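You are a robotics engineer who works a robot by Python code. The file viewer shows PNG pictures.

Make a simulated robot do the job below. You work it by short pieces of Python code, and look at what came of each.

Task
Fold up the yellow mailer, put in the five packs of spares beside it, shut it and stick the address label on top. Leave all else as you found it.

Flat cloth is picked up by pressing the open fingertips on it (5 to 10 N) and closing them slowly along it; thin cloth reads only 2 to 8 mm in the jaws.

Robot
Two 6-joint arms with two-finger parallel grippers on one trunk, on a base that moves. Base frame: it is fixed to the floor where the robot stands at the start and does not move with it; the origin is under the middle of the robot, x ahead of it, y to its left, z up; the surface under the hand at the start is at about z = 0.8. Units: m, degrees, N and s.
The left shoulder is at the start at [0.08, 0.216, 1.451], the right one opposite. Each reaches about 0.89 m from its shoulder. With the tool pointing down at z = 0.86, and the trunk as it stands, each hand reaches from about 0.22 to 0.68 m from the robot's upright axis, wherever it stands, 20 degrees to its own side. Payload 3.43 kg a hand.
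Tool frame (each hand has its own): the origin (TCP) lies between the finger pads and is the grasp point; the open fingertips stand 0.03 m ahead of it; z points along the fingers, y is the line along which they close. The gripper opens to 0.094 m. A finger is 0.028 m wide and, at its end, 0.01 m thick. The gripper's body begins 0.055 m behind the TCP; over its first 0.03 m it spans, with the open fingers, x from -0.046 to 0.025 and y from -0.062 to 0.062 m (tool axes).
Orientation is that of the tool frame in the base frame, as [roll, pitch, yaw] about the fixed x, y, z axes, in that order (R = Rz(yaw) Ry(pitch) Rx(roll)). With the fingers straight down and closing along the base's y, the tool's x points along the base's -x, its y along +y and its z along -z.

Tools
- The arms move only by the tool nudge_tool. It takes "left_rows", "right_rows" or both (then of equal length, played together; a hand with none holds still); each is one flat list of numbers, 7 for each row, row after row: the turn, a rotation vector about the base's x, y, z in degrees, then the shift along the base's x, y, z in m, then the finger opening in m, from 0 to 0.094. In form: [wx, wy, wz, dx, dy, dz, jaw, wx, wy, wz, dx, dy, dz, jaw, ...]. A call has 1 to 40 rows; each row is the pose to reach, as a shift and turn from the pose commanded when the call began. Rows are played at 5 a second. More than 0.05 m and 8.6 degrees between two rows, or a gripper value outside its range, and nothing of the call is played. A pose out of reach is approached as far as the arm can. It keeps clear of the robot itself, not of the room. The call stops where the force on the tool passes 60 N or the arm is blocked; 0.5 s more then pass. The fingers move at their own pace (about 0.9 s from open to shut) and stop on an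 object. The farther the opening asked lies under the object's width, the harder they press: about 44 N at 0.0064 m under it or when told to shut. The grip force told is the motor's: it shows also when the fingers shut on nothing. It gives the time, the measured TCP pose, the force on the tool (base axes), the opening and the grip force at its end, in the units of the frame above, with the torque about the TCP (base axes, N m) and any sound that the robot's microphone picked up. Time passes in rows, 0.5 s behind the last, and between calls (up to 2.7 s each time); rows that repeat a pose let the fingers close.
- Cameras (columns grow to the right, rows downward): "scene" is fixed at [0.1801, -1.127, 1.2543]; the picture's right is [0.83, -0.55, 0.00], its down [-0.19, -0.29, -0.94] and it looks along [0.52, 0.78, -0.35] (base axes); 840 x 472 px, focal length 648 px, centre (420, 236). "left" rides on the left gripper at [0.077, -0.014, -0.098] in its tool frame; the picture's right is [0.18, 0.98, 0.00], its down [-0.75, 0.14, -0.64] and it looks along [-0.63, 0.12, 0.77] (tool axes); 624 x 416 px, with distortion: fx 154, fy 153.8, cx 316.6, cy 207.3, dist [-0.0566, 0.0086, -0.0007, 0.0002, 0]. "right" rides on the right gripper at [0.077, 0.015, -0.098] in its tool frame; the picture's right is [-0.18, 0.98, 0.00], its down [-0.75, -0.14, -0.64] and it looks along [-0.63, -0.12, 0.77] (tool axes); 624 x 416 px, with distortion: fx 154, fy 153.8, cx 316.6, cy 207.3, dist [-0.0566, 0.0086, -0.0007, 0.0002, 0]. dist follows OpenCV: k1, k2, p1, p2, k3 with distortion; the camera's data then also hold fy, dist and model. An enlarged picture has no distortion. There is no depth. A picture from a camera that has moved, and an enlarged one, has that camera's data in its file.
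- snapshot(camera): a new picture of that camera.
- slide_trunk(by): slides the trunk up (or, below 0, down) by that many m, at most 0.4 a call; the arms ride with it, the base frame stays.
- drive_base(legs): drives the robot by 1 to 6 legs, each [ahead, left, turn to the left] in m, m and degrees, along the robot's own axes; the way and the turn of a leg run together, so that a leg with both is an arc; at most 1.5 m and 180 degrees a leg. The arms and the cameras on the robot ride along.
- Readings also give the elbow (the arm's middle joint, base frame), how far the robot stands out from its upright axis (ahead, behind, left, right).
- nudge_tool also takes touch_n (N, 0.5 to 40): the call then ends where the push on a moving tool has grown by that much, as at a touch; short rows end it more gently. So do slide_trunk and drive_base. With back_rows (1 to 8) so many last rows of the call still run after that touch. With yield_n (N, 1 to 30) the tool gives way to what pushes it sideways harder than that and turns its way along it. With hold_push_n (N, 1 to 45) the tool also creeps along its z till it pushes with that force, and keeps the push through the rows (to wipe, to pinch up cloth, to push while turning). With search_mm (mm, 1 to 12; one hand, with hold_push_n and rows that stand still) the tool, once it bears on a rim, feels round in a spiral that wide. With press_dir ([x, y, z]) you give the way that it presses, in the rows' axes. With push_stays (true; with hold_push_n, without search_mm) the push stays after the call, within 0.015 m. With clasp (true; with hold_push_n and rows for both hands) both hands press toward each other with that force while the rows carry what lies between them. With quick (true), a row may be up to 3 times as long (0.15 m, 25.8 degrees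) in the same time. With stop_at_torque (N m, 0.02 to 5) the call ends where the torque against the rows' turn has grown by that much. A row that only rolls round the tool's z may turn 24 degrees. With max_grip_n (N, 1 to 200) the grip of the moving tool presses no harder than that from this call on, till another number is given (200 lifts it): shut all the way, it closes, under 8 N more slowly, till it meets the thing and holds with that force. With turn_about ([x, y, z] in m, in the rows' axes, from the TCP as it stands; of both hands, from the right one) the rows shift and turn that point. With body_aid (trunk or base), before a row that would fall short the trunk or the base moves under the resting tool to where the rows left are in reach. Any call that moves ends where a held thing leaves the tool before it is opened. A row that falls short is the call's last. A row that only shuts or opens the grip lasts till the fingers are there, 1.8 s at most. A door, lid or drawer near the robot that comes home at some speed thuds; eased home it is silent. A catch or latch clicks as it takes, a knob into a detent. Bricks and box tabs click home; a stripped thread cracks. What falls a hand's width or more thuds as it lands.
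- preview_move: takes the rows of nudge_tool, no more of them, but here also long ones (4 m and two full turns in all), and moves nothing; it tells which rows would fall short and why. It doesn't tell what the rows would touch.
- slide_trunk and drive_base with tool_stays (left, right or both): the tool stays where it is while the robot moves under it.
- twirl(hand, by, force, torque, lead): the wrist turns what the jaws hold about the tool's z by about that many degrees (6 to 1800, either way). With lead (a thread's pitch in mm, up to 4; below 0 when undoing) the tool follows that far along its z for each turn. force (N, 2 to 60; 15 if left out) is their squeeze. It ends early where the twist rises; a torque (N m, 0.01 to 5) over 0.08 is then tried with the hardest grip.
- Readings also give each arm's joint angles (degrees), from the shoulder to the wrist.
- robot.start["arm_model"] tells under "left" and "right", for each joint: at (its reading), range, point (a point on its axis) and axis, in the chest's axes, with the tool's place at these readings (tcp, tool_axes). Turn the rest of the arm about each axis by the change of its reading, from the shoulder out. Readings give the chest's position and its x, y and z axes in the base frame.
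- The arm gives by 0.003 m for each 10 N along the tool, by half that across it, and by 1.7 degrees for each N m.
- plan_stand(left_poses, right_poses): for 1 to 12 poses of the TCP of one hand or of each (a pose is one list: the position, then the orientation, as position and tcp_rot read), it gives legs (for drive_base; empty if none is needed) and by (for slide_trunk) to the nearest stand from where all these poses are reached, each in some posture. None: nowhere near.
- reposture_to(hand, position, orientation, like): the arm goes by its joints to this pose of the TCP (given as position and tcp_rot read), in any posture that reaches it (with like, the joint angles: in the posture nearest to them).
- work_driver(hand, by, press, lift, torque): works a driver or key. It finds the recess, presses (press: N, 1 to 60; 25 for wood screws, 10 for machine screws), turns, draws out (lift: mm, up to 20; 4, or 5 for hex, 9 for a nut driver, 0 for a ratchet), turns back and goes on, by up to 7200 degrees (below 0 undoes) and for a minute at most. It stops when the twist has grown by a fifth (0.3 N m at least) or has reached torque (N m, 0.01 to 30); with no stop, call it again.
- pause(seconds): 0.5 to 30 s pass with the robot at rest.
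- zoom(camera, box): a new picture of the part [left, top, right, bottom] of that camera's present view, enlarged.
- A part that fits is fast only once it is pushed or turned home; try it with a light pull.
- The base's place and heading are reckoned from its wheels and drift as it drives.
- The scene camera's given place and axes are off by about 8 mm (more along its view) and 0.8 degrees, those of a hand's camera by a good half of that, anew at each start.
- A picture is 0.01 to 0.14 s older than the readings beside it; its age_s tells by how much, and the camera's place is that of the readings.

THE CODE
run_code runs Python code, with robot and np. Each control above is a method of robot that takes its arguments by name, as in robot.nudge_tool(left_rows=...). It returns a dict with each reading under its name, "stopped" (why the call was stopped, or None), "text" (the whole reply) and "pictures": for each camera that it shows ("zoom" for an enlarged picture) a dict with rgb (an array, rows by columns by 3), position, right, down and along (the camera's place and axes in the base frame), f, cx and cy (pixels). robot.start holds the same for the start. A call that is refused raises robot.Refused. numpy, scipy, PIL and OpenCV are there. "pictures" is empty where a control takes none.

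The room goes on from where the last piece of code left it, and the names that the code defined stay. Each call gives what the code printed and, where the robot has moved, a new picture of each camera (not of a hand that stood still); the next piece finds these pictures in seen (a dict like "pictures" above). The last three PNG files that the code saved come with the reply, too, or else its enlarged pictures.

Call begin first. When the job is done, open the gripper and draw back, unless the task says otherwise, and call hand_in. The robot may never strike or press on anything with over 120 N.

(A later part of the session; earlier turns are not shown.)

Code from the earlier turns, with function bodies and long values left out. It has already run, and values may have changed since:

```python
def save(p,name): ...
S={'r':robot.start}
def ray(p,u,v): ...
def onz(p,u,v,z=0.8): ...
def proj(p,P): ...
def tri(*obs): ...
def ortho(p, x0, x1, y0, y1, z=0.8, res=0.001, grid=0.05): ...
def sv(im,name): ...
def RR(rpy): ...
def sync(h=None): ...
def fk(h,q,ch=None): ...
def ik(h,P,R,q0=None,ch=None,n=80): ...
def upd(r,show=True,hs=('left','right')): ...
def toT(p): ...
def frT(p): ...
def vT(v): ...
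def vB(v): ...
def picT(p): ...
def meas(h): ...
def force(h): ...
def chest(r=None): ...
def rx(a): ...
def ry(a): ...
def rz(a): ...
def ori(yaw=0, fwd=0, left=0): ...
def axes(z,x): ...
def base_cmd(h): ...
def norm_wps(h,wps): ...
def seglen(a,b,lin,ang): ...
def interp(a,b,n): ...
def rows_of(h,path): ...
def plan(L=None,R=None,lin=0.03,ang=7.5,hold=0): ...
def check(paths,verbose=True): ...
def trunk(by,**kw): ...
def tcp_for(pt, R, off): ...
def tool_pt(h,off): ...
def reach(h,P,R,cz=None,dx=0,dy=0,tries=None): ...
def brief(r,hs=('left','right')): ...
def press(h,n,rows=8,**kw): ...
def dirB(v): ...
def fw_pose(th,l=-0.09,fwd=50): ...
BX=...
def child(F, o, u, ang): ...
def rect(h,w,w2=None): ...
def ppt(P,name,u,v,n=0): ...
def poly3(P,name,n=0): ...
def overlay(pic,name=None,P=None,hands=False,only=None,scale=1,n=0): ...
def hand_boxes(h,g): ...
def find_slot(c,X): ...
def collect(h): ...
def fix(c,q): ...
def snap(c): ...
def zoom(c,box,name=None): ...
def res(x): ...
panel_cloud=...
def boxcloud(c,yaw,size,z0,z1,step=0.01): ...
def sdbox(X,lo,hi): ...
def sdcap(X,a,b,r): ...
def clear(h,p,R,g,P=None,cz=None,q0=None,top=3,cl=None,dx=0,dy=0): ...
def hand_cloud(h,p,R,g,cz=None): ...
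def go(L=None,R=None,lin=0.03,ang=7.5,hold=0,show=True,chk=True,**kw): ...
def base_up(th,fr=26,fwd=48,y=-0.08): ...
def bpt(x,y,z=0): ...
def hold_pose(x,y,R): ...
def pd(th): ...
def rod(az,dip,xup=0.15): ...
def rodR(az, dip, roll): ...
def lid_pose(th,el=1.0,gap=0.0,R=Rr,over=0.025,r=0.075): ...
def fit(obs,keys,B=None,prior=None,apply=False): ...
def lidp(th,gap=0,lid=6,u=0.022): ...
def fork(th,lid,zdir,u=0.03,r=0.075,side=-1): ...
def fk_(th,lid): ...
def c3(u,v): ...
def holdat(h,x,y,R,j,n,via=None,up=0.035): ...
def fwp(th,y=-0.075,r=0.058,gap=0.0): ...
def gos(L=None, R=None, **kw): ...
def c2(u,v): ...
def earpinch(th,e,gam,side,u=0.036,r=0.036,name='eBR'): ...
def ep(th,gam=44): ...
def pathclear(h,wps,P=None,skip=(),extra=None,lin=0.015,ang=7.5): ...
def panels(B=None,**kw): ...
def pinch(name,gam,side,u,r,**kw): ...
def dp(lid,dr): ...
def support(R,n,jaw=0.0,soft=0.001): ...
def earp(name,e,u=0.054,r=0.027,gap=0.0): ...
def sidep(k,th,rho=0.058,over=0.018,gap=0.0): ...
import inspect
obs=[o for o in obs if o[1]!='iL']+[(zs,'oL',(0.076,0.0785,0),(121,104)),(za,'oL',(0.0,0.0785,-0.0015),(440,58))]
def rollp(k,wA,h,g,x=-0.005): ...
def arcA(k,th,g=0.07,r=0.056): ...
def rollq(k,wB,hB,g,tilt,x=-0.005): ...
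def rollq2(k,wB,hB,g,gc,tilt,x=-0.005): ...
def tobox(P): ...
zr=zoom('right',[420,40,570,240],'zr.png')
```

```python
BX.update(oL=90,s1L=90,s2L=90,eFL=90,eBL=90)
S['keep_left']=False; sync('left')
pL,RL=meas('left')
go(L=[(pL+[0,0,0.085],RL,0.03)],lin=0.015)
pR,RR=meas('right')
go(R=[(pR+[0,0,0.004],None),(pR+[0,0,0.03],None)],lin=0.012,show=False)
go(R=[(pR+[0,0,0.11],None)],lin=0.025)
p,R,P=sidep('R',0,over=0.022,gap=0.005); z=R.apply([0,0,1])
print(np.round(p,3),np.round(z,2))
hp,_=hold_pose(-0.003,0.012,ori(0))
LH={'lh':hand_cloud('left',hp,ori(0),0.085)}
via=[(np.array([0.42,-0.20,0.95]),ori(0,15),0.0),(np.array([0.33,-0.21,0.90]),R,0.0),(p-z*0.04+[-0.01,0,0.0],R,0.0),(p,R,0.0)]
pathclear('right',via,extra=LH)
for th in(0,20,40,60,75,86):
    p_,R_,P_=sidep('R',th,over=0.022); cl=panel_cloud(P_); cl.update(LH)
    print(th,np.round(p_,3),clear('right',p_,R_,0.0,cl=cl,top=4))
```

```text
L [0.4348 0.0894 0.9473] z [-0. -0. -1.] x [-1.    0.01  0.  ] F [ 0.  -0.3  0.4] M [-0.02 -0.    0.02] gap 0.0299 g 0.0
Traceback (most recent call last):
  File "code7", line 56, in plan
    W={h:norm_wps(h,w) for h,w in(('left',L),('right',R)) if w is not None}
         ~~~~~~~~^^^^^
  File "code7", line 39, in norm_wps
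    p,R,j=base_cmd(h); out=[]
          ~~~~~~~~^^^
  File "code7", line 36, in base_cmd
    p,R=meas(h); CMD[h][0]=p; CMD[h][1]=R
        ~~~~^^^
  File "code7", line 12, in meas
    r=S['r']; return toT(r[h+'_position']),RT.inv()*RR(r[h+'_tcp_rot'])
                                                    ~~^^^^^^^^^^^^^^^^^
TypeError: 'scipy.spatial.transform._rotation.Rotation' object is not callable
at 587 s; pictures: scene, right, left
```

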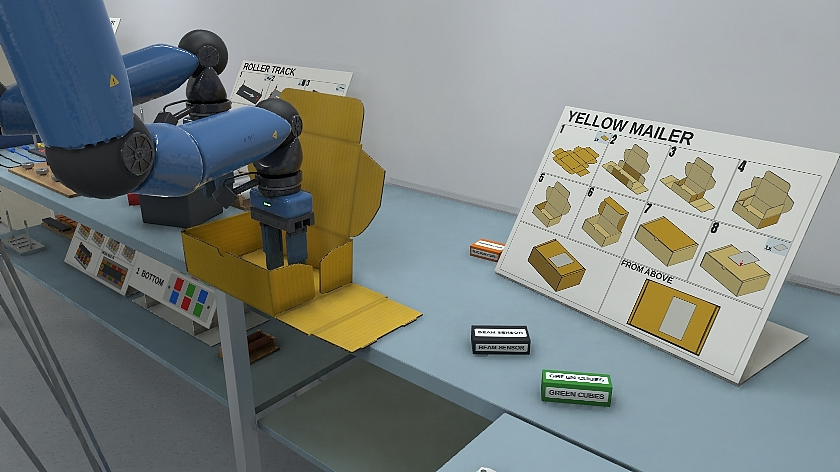

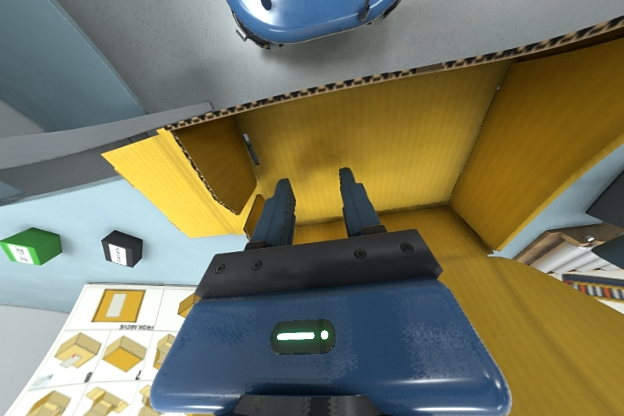

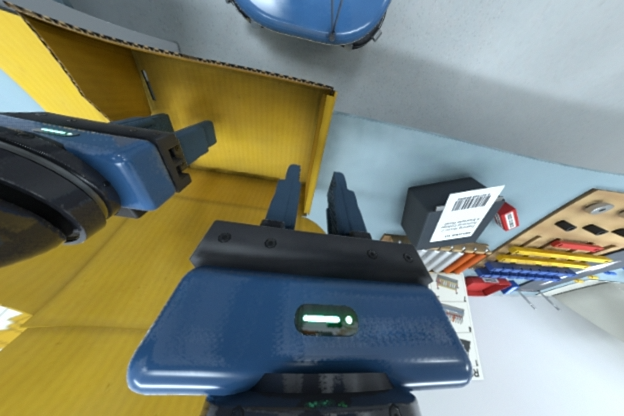

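```python
from scipy.spatial.transform import Rotation as _Rot
RR=lambda e:_Rot.from_euler('xyz',e,degrees=True)
import types
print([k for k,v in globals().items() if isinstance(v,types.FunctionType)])
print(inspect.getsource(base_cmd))
print(meas('right')[0],meas('right')[1].as_matrix().round(2))
go(R=[(pR+[0,0,0.11],None)],lin=0.025)
p,R,P=sidep('R',0,over=0.022,gap=0.005); z=R.apply([0,0,1])
print(np.round(p,3),np.round(z,2))
hp,_=hold_pose(-0.003,0.012,ori(0))
LH={'lh':hand_cloud('left',hp,ori(0),0.085)}
via=[(np.array([0.42,-0.20,0.95]),ori(0,15),0.0),(np.array([0.33,-0.21,0.90]),R,0.0),(p-z*0.04+[-0.01,0,0.0],R,0.0),(p,R,0.0)]
pathclear('right',via)
for th in(0,20,40,60,75,86):
    p_,R_,P_=sidep('R',th,over=0.022); cl=panel_cloud(P_); cl.update(LH)
    print(th,np.round(p_,3),clear('right',p_,R_,0.0,cl=cl,top=4))
```

```text
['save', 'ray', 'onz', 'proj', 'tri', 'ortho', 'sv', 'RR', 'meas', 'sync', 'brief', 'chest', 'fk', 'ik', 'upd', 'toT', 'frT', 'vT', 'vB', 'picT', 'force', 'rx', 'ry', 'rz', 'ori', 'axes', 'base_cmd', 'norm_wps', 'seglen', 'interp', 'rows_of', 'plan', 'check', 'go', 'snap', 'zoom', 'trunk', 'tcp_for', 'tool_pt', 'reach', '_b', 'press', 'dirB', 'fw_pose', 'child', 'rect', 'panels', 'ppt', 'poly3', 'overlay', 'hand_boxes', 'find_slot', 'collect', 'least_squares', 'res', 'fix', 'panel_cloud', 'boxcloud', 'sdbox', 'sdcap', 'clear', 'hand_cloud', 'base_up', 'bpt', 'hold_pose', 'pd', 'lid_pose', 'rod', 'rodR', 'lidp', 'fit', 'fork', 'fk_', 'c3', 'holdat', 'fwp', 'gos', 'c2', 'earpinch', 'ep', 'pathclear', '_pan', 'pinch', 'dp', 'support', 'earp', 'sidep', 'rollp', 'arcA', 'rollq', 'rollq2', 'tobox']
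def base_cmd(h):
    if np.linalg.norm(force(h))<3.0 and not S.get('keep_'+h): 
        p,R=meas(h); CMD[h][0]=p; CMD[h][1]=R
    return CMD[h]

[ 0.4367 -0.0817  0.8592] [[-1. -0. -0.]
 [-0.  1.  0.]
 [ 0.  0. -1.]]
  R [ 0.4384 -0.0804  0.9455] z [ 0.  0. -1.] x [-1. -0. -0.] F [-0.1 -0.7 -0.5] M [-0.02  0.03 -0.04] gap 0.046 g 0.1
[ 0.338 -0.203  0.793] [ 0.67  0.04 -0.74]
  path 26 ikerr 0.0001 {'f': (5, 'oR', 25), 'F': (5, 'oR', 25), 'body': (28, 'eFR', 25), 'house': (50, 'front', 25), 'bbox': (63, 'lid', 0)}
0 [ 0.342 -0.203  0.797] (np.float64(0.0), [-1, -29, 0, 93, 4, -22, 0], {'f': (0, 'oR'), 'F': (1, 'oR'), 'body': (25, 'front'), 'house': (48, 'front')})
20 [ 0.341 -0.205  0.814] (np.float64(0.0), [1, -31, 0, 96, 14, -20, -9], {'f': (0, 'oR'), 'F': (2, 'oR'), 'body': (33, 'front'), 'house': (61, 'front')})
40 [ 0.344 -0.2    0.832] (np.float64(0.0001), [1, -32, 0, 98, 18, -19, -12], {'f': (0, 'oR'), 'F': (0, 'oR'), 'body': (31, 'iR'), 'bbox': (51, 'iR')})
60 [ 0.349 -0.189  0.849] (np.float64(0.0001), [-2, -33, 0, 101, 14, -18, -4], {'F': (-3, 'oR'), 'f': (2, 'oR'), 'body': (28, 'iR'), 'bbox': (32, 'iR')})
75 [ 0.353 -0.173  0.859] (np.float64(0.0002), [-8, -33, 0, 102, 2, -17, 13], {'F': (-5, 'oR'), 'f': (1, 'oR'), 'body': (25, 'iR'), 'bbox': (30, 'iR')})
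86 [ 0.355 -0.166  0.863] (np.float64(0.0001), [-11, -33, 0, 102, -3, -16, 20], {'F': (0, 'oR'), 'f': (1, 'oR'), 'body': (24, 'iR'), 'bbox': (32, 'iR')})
at 588 s; pictures: scene, right
```

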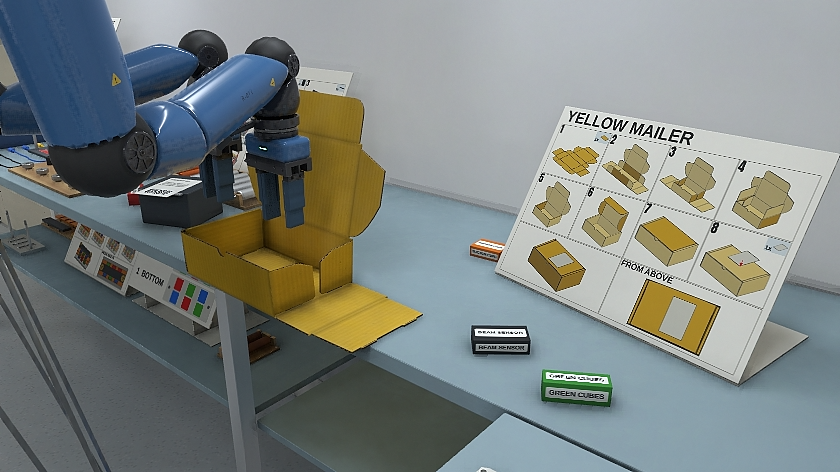

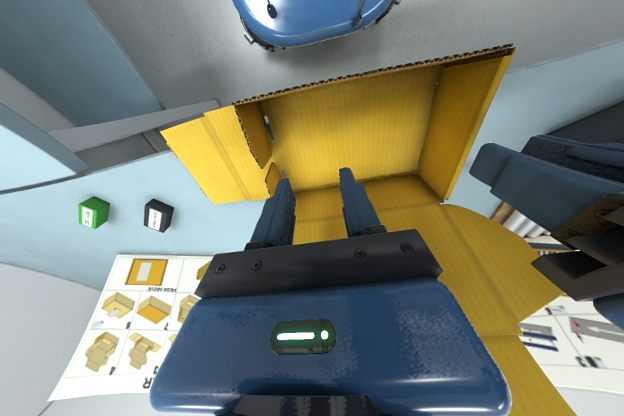

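```python
HELP={k:v for k,v in globals().items() if isinstance(v,types.FunctionType)}
go(R=via[:2],lin=0.03,show=False)
holdat('left',-0.003,0.012,ori(0),0.085,28,via=[(bpt(-0.003,0.012,0.14),ori(0),0.085)])
pr=snap('right'); pl=snap('left'); zs=zoom('scene',[120,190,460,381])
overlay(pr,'pr_o.png',scale=2); overlay(pl,'pl_o.png',scale=2); overlay(zs,'zs_o.png')
```

```text
L [ 0.4381 -0.0156  0.8323] z [ 0. -0. -1.] x [-1.  0. -0.] F [-2.8  4.3 28.5] M [0.12 0.2  0.04] gap 0.0853 g 0.0
at 597 s; pictures: scene, right, left, pr_o.png, pl_o.png, zs_o.png
```

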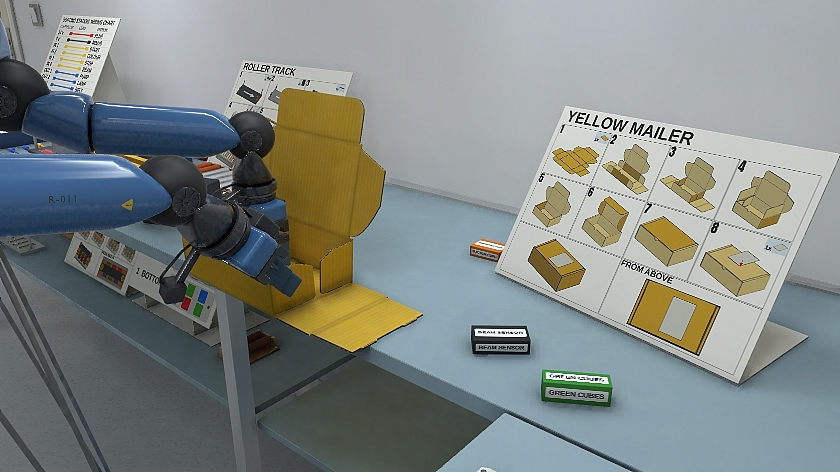

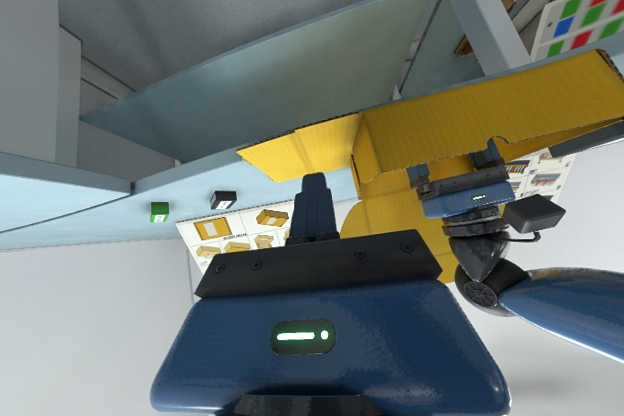

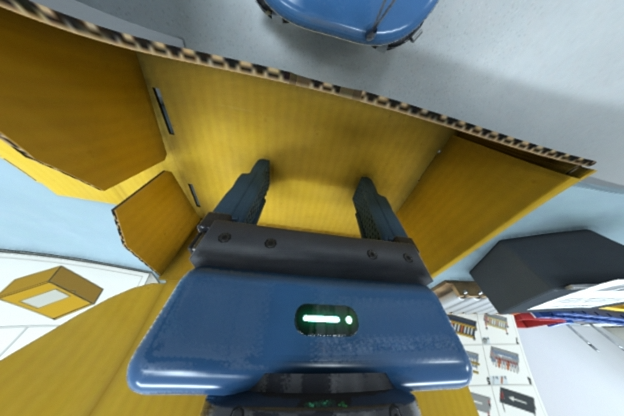

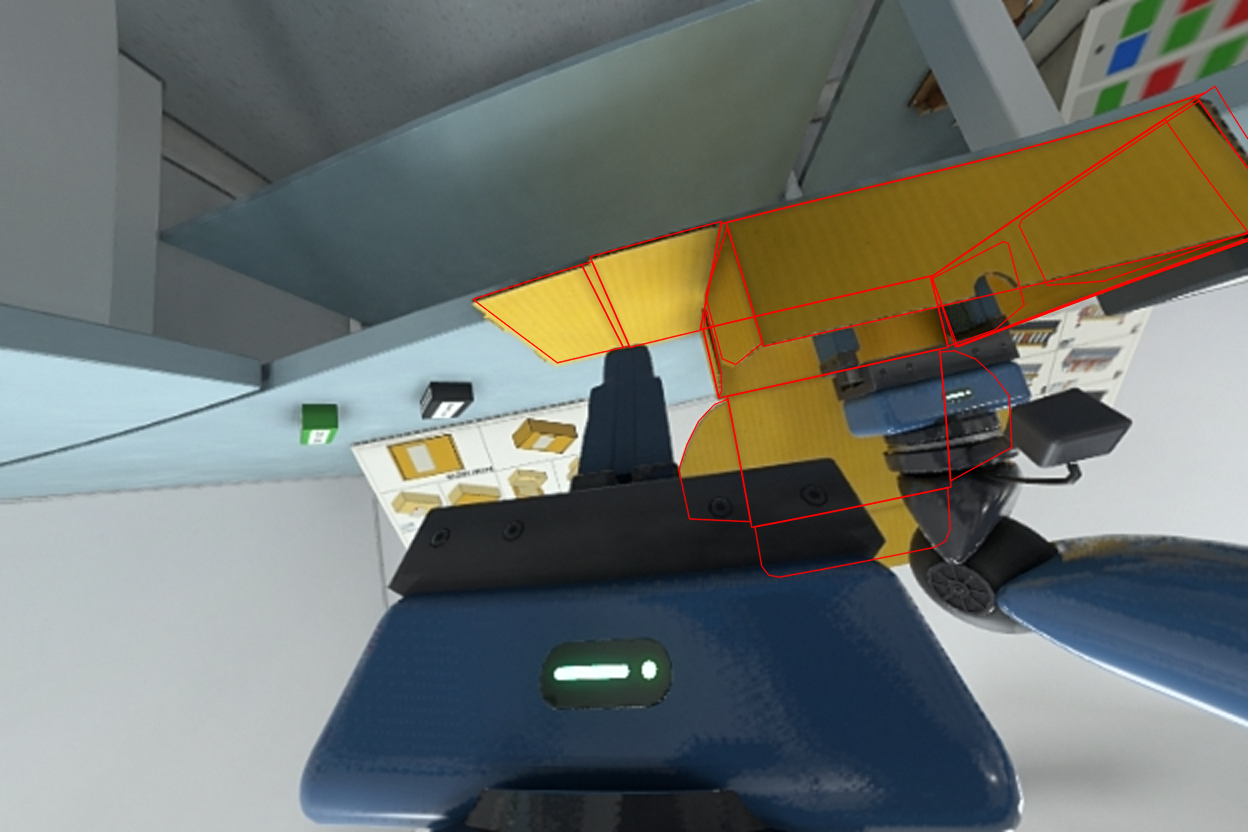

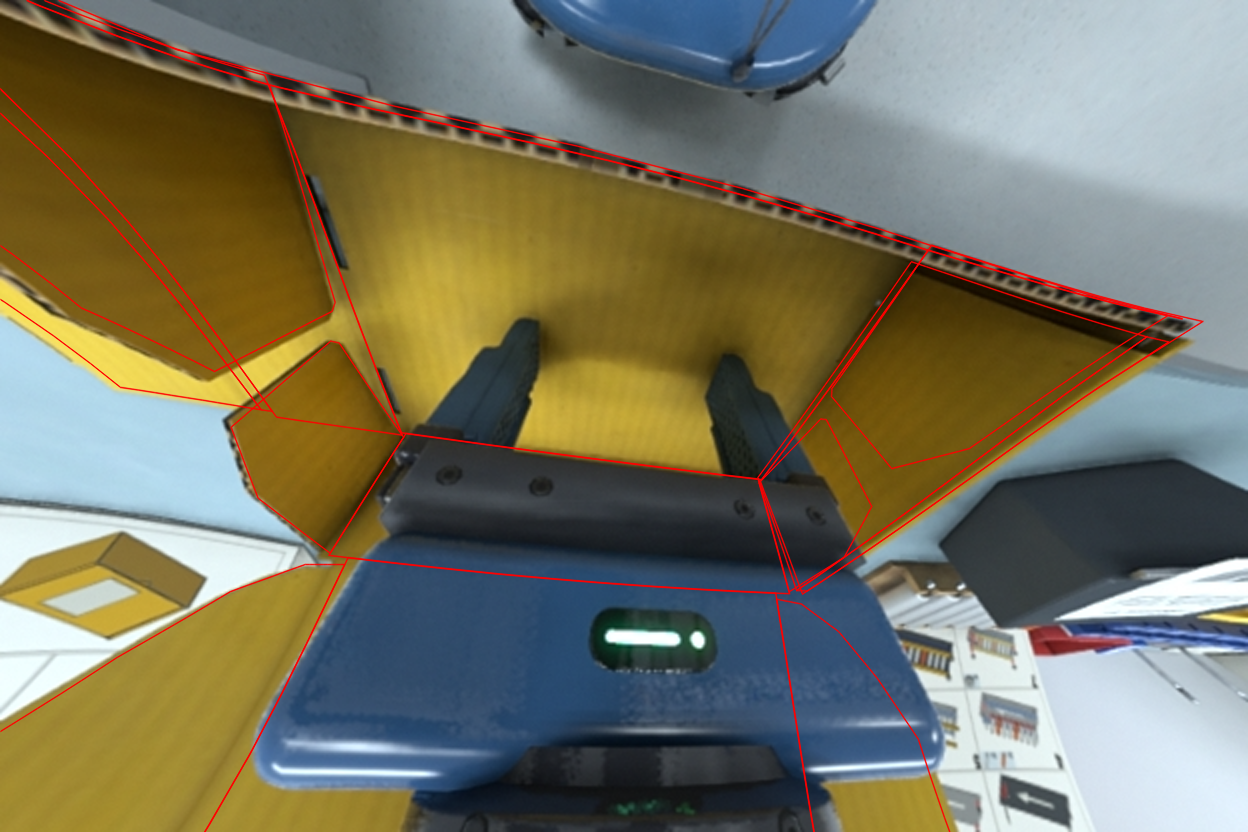

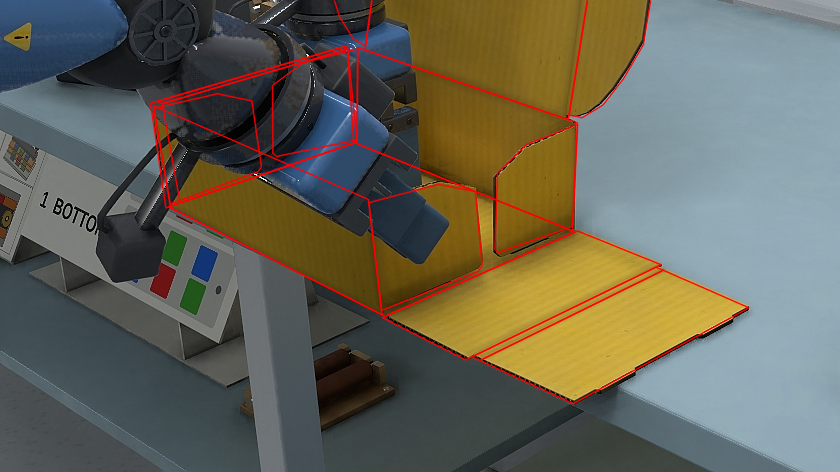

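```python
go(R=via[2:],lin=0.015,hold=1,max_grip_n=10)
S['keep_right']=True
go(R=[sidep('R',th,over=0.022)[:2] for th in(0,8,16,25,35,45)],lin=0.006,ang=3,hold=1)
zs=zoom('scene',[120,190,460,381]); overlay(zs,'zs_o.png',P=panels(oR=45))
```

```text
R [ 0.3404 -0.2058  0.7951] z [ 0.67  0.05 -0.74] x [-0.75  0.05 -0.66] F [ 0.3 -0.6 -0.3] M [-0.03  0.02  0.  ] gap 0.0 g 34.3
  R [ 0.3433 -0.1985  0.8346] z [ 0.75  0.09 -0.66] x [-0.67  0.12 -0.74] F [-2.5  0.9 -4.5] M [0.01 0.1  0.05] gap 0.0 g 33.9
at 603 s; pictures: scene, right, zs_o.png
```

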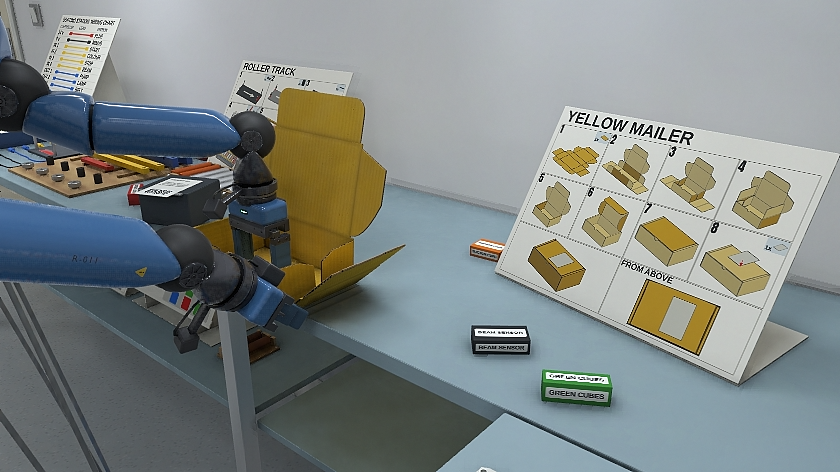

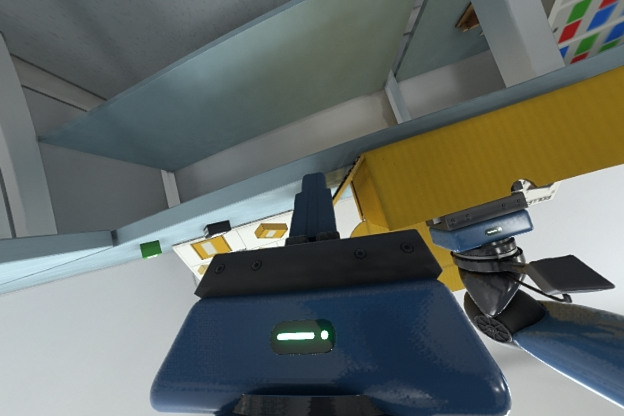

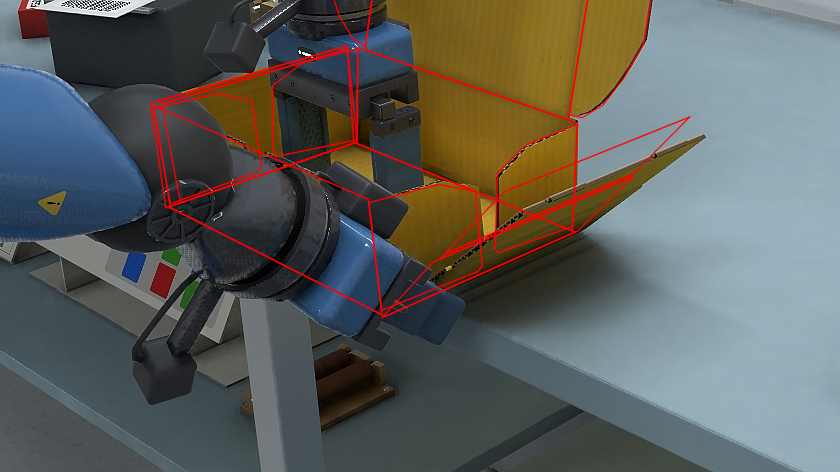

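```python
go(R=[sidep('R',th,over=0.022)[:2] for th in(55,65,75,82,87)],lin=0.005,ang=3,hold=2)
zs=zoom('scene',[120,150,460,341]); overlay(zs,'zs_o.png',P=panels(oR=87))
go(R=[sidep('R',th,over=0.022)[:2] for th in(80,70,60,50,42)],lin=0.005,ang=3,hold=1)
zs=zoom('scene',[120,150,460,341]); overlay(zs,'zs_o2.png',P=panels(oR=56))
```

```text
R [ 0.3555 -0.166   0.8635] z [ 0.78  0.14 -0.6 ] x [-0.62  0.19 -0.76] F [-2.4 -2.6 -2.2] M [-0.11  0.12 -0.03] gap 0.0 g 34.2
  R [ 0.345  -0.1999  0.8326] z [ 0.74  0.09 -0.66] x [-0.67  0.12 -0.74] F [-0.5  0.7 -0.8] M [-0.01  0.02  0.02] gap 0.0 g 34.1
at 609 s; pictures: scene, zs_o.png, zs_o2.png
```

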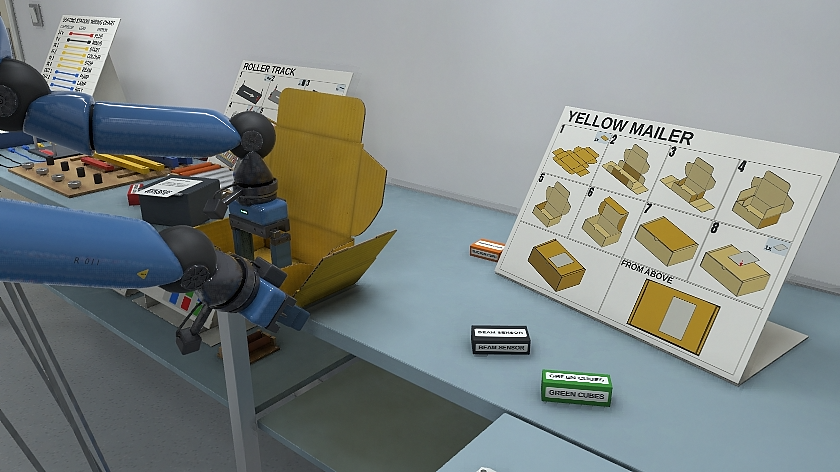

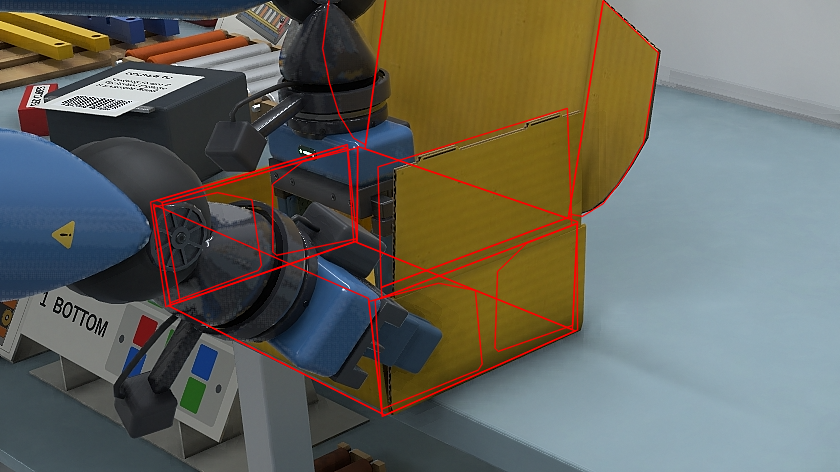

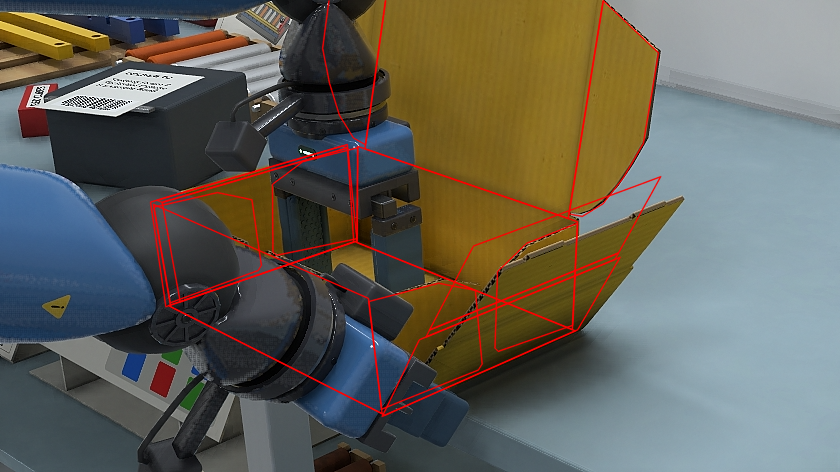

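```python
S['keep_right']=False; sync('right'); BX['oR']=48.5
p,R=meas('right'); z=R.apply([0,0,1])
p0=rollp('R',-0.134,0.096,0.07)
w1=[(p-z*0.045+[-0.005,-0.01,0],R,0.0),(np.array([0.32,-0.30,0.93]),ori(0,35),0.0),(p0[0]+[-0.01,0,0.05],ori(0,12),0.07),p0]
pathclear('right',w1)
go(R=w1[:3],lin=0.025,show=False)
holdat('left',-0.003,0.052,ori(0),0.045,28)
go(R=w1[3:],lin=0.02,hold=1,max_grip_n=60)
pl=snap('left'); zs=zoom('scene',[120,150,460,341])
overlay(pl,'pl_o.png',scale=2); overlay(zs,'zs_o.png')
```

```text
path 24 ikerr 0.0001 {'F': (9, 'oR', 0), 'f': (9, 'oR', 0), 'body': (39, 'iR', 0), 'bbox': (46, 'iR', 0), 'house': (94, 'iR', 23)}
right hand would fall short: row 4, 5, 6, 7, 8, 9, 10, 11, 12, 13 (row 4: the arm would meet the robot's body; short by 0.019 m and 3.0 degrees; another posture of the arm reaches the last pose; with body_aid the robot looks for a place from which the rows are in reach)
Traceback (most recent call last):
  File "code121", line 6, in <module>
    go(R=w1[:3],lin=0.025,show=False)
    ~~^^^^^^^^^^^^^^^^^^^^^^^^^^^^^^^
  File "code33", line 11, in go
    if 'short by' in pv['text'] or 'would meet' in pv['text']: print(pv['text']); raise RuntimeError('preview short')
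                                                                                  ^^^^^^^^^^^^^^^^^^^^^^^^^^^^^^^^^^^
RuntimeError: preview short
at 609 s; pictures: scene
```

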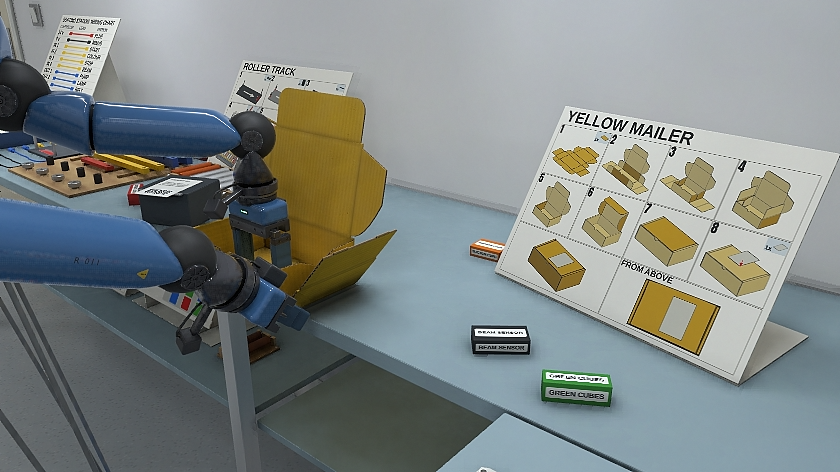

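```python
w1=[(p+[-0.003,-0.04,0],R,0.0),(np.array([0.345,-0.32,0.85]),ori(0,42),0.0),(np.array([0.38,-0.335,0.94]),ori(0,25),0.03),(p0[0]+[-0.01,0,0.04],ori(0,10),0.07),p0]
pathclear('right',w1)
go(R=w1[:4],lin=0.025,show=False)
holdat('left',-0.003,0.052,ori(0),0.045,28)
go(R=w1[4:],lin=0.02,hold=1,max_grip_n=60)
pl=snap('left'); zs=zoom('scene',[120,150,460,341])
overlay(pl,'pl_o.png',scale=2); overlay(zs,'zs_o.png')
```

```text
path 23 ikerr 0 {'F': (11, 'oR', 0), 'f': (17, 'oR', 0), 'body': (25, 'iR', 6), 'bbox': (34, 'iR', 0), 'house': (53, 'iR', 6)}
right hand would fall short: row 2, 3, 4, 5, 6, 7, 8, 9, 10, 11, 12, 13 (row 2: the arm would meet the robot's body; short by 0.009 m and 0.0 degrees; another posture of the arm reaches the last pose; with body_aid the robot looks for a place from which the rows are in reach)
Traceback (most recent call last):
  File "code122", line 3, in <module>
    go(R=w1[:4],lin=0.025,show=False)
    ~~^^^^^^^^^^^^^^^^^^^^^^^^^^^^^^^
  File "code33", line 11, in go
    if 'short by' in pv['text'] or 'would meet' in pv['text']: print(pv['text']); raise RuntimeError('preview short')
                                                                                  ^^^^^^^^^^^^^^^^^^^^^^^^^^^^^^^^^^^
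RuntimeError: preview short
at 609 s; pictures: scene
```

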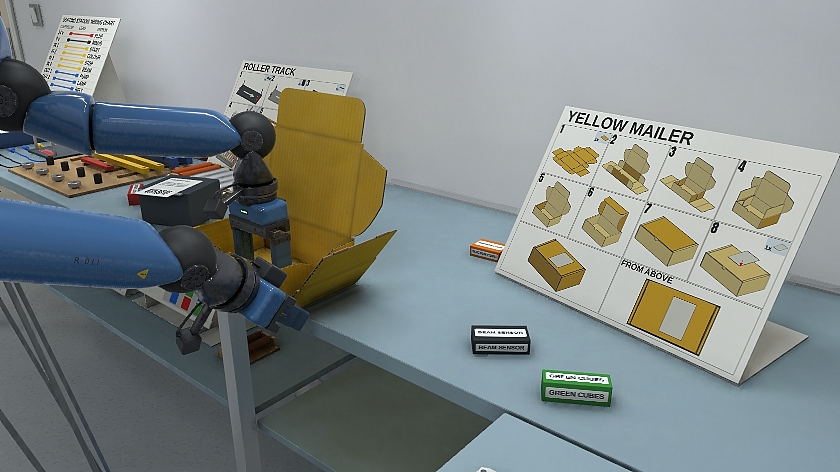

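```python
w1=[(np.array([0.326,-0.205,0.848]),ori(0,40,4),0.0),(np.array([0.326,-0.21,0.90]),ori(0,38,4),0.0),(np.array([0.33,-0.22,0.985]),ori(0,32),0.0),(p0[0]+[-0.02,0,0.06],ori(0,15),0.07),p0]
pathclear('right',w1)
go(R=w1[:4],lin=0.025,show=False)
holdat('left',-0.003,0.052,ori(0),0.045,28)
go(R=w1[4:],lin=0.02,hold=1,max_grip_n=60)
pl=snap('left'); zs=zoom('scene',[120,150,460,341])
overlay(pl,'pl_o.png',scale=2); overlay(zs,'zs_o.png')
```

```text
path 26 ikerr 0 {'f': (3, 'oR', 3), 'F': (8, 'oR', 0), 'body': (34, 'iR', 0), 'bbox': (42, 'iR', 0), 'house': (94, 'iR', 25)}
  L [0.4388 0.0273 0.8325] z [ 0.  0. -1.] x [-1. -0. -0.] F [-4.   2.9 26.7] M [0.08 0.17 0.01] gap 0.0452 g 0.0
  R [ 0.4301 -0.3138  0.9281] z [-0.   -0.01 -1.  ] x [-1.    0.01  0.  ] F [-0.   0.6 -1. ] M [-0.02  0.01  0.03] gap 0.0699 g 0.1
at 620 s; pictures: scene, right, left, pl_o.png, zs_o.png
```

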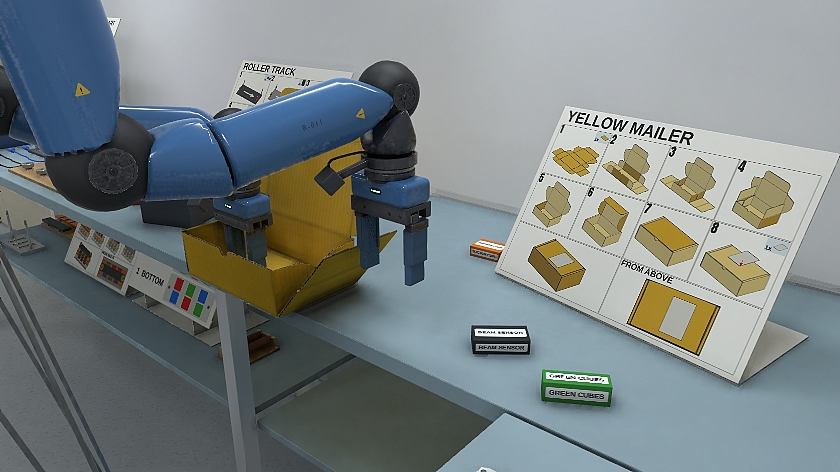

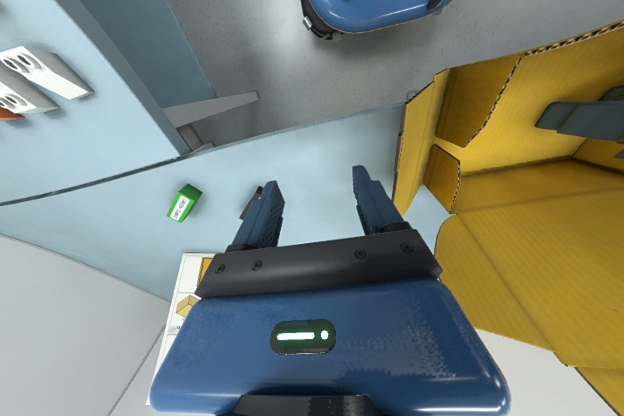

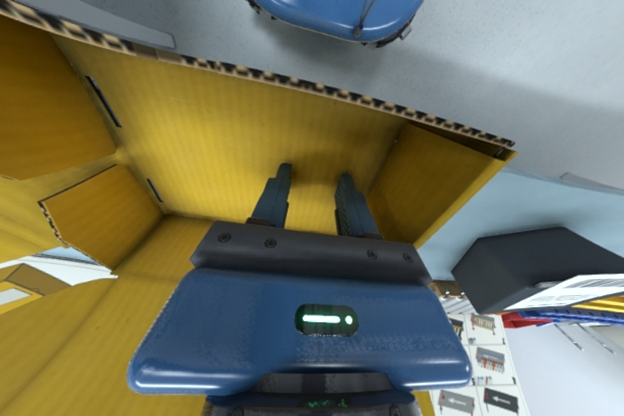

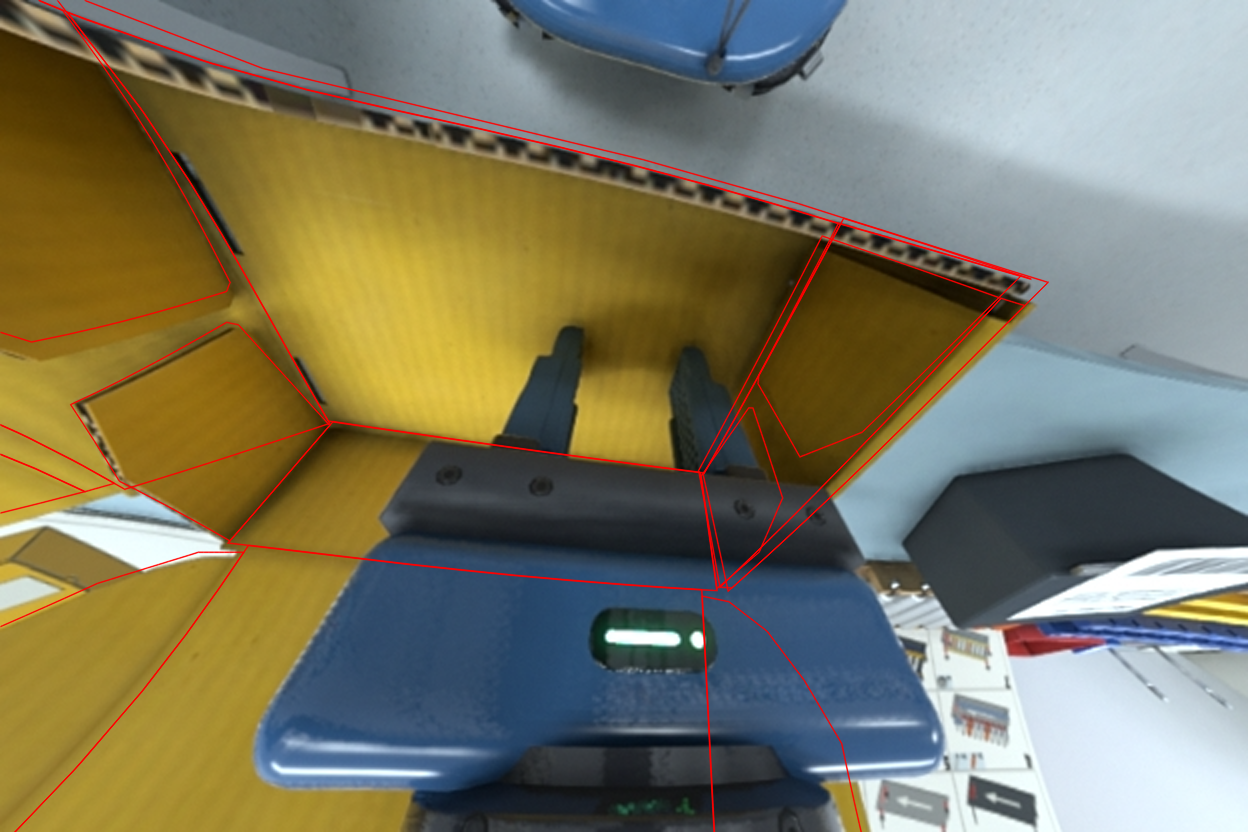

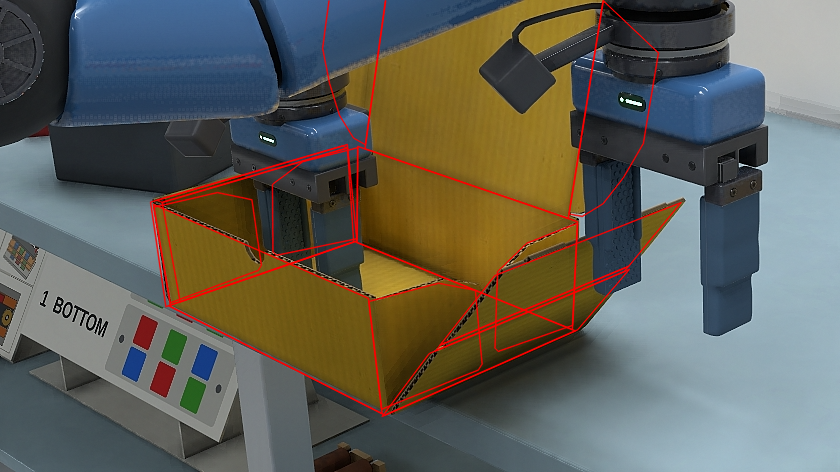

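```python
S['keep_right']=True
go(R=[rollp('R',-0.095,0.108,0.07),rollp('R',-0.062,0.122,0.07),rollp('R',-0.03,0.128,0.07),rollp('R',-0.014,0.128,0.07)],lin=0.008,hold=1)
go(R=[arcA('R',t) for t in(10,25,40,55,70)],lin=0.007,hold=1)
pr=snap('right'); save(pr,'r.png')
zs=zoom('scene',[200,190,400,303],'zs.png')
```

```text
R [ 0.433  -0.1947  0.9599] z [-0.  0. -1.] x [-1.    0.01  0.  ] F [-1.5  0.   0.3] M [-0.01  0.03  0.06] gap 0.0698 g 0.0
  R [ 0.4332 -0.1336  0.9319] z [-0.  0. -1.] x [-1.    0.01  0.  ] F [-0.2 -2.6  1.4] M [-0.01  0.01  0.04] gap 0.0697 g 0.0
at 627 s; pictures: scene, right, r.png, zs.png
```

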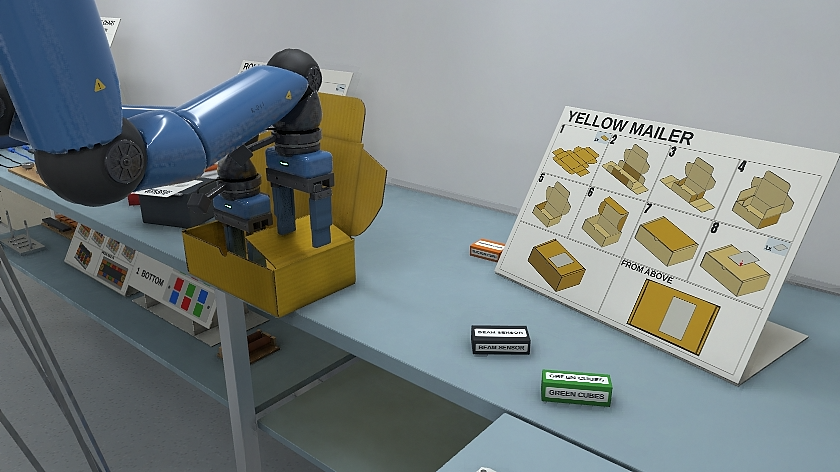

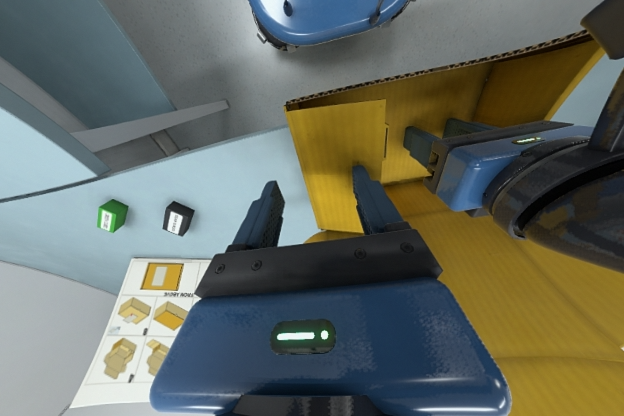

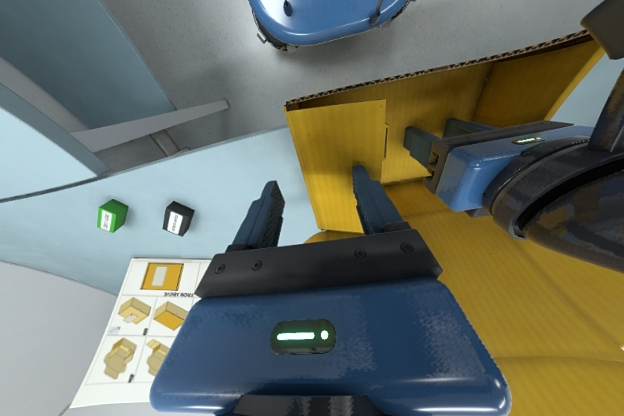

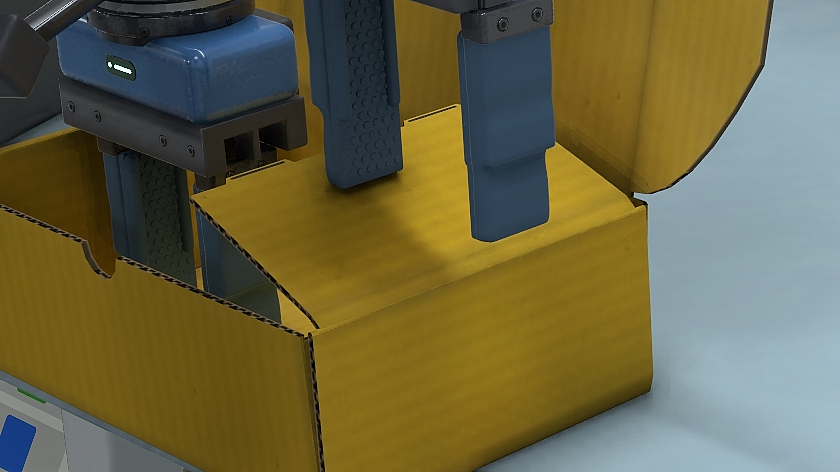

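```python
go(R=[arcA('R',85),rollp('R',0.052,0.078,0.07),rollp('R',0.052,0.066,0.07)],lin=0.005,hold=1,touch_n=10)
gos(R=[rollq('R',-0.005,0.056,0.055,4),rollq('R',-0.003,0.052,0.047,10)],lin=0.003,ang=3,hold=1)
gos(R=[rollq('R',-0.003,0.036,0.042,10),rollq('R',-0.003,0.028,0.037,10)],lin=0.003,hold=1,touch_n=12)
pl=snap('left'); save(pl,'l.png')
zs=zoom('scene',[200,190,400,303],'zs.png')
```

```text
R [ 0.4333 -0.1276  0.8982] z [-0.  0. -1.] x [-1.    0.01  0.  ] F [-0.1  0.8  2.4] M [ 0.08 -0.01  0.02] gap 0.0699 g 0.3
  R [ 0.4332 -0.1313  0.8881] z [ 0.    0.17 -0.99] x [-1.    0.01 -0.  ] F [-0.2 -0.4  1.8] M [-0.01  0.01 -0.02] gap 0.0472 g 0.2
  R [ 0.4327 -0.1362  0.8634] z [-0.    0.17 -0.98] x [-1.    0.01  0.  ] F [0.1 0.5 3.9] M [ 0.03 -0.01  0.01] gap 0.0357 g 1.4
at 632 s; pictures: scene, right, l.png, zs.png
```

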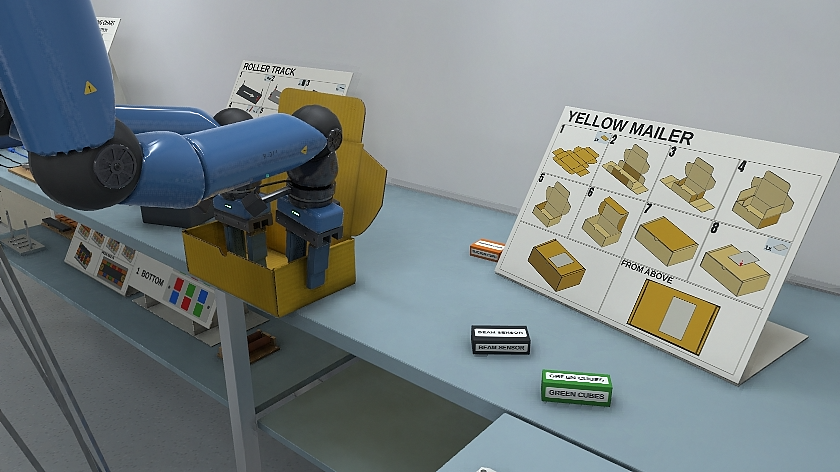

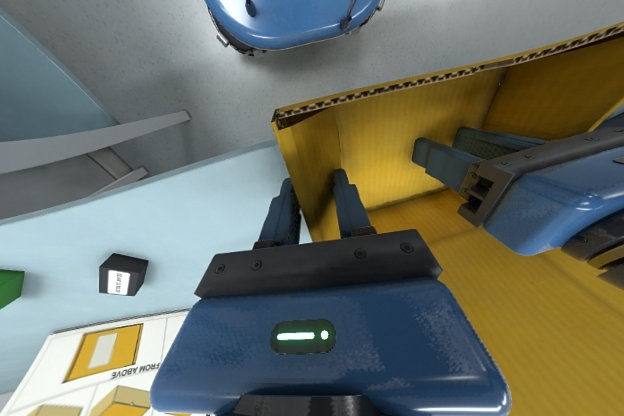

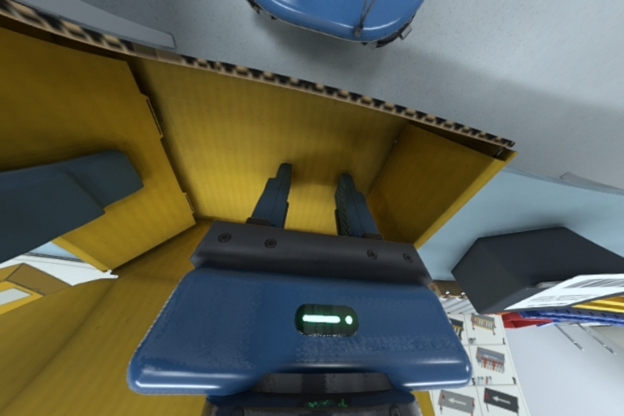

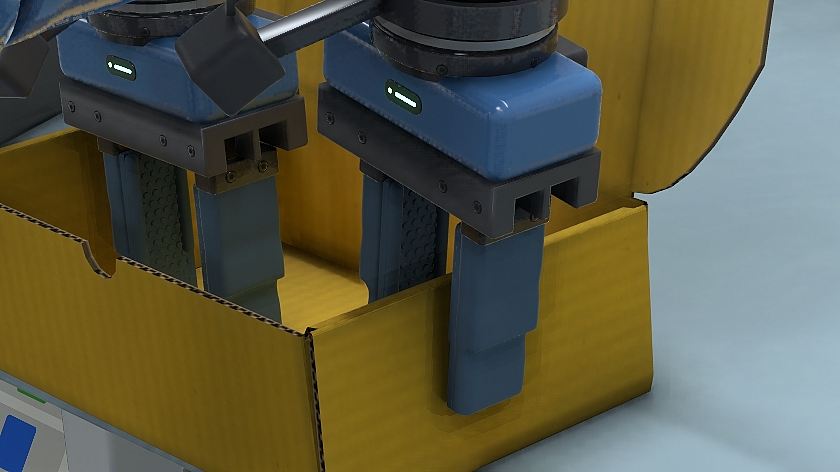

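```python
gos(R=[rollq('R',-0.0035,0.025,0.031,5),rollq('R',-0.0035,0.025,0.025,0),rollq('R',-0.003,0.028,0.019,0),rollq('R',-0.003,0.029,0.015,0)],lin=0.0015,ang=2.5,hold=2,max_grip_n=200)
gos(R=[rollq2('R',-0.003,0.030,0.015,0.011,-1),rollq2('R',-0.003,0.030,0.013,0.008,-2),rollq2('R',-0.0045,0.030,0.012,0.002,-4)],lin=0.001,ang=0.7,hold=3)
zl=zoom('left',[60,40,260,240],'zl.png'); zr=zoom('right',[230,80,370,220],'zr.png')
```

```text
R [ 0.4322 -0.1413  0.8605] z [-0.    0.02 -1.  ] x [-1.    0.01  0.  ] F [-1.6 -1.4 -0.3] M [ 0.59 -0.14  0.16] gap 0.0178 g 15.9
  R [ 0.4329 -0.1421  0.8618] z [-0.   -0.02 -1.  ] x [-1.    0.01 -0.  ] F [-1.8 -4.8  0.2] M [ 1.42 -0.04  0.3 ] gap 0.0143 g 39.4
at 637 s; pictures: scene, right, zl.png, zr.png
```

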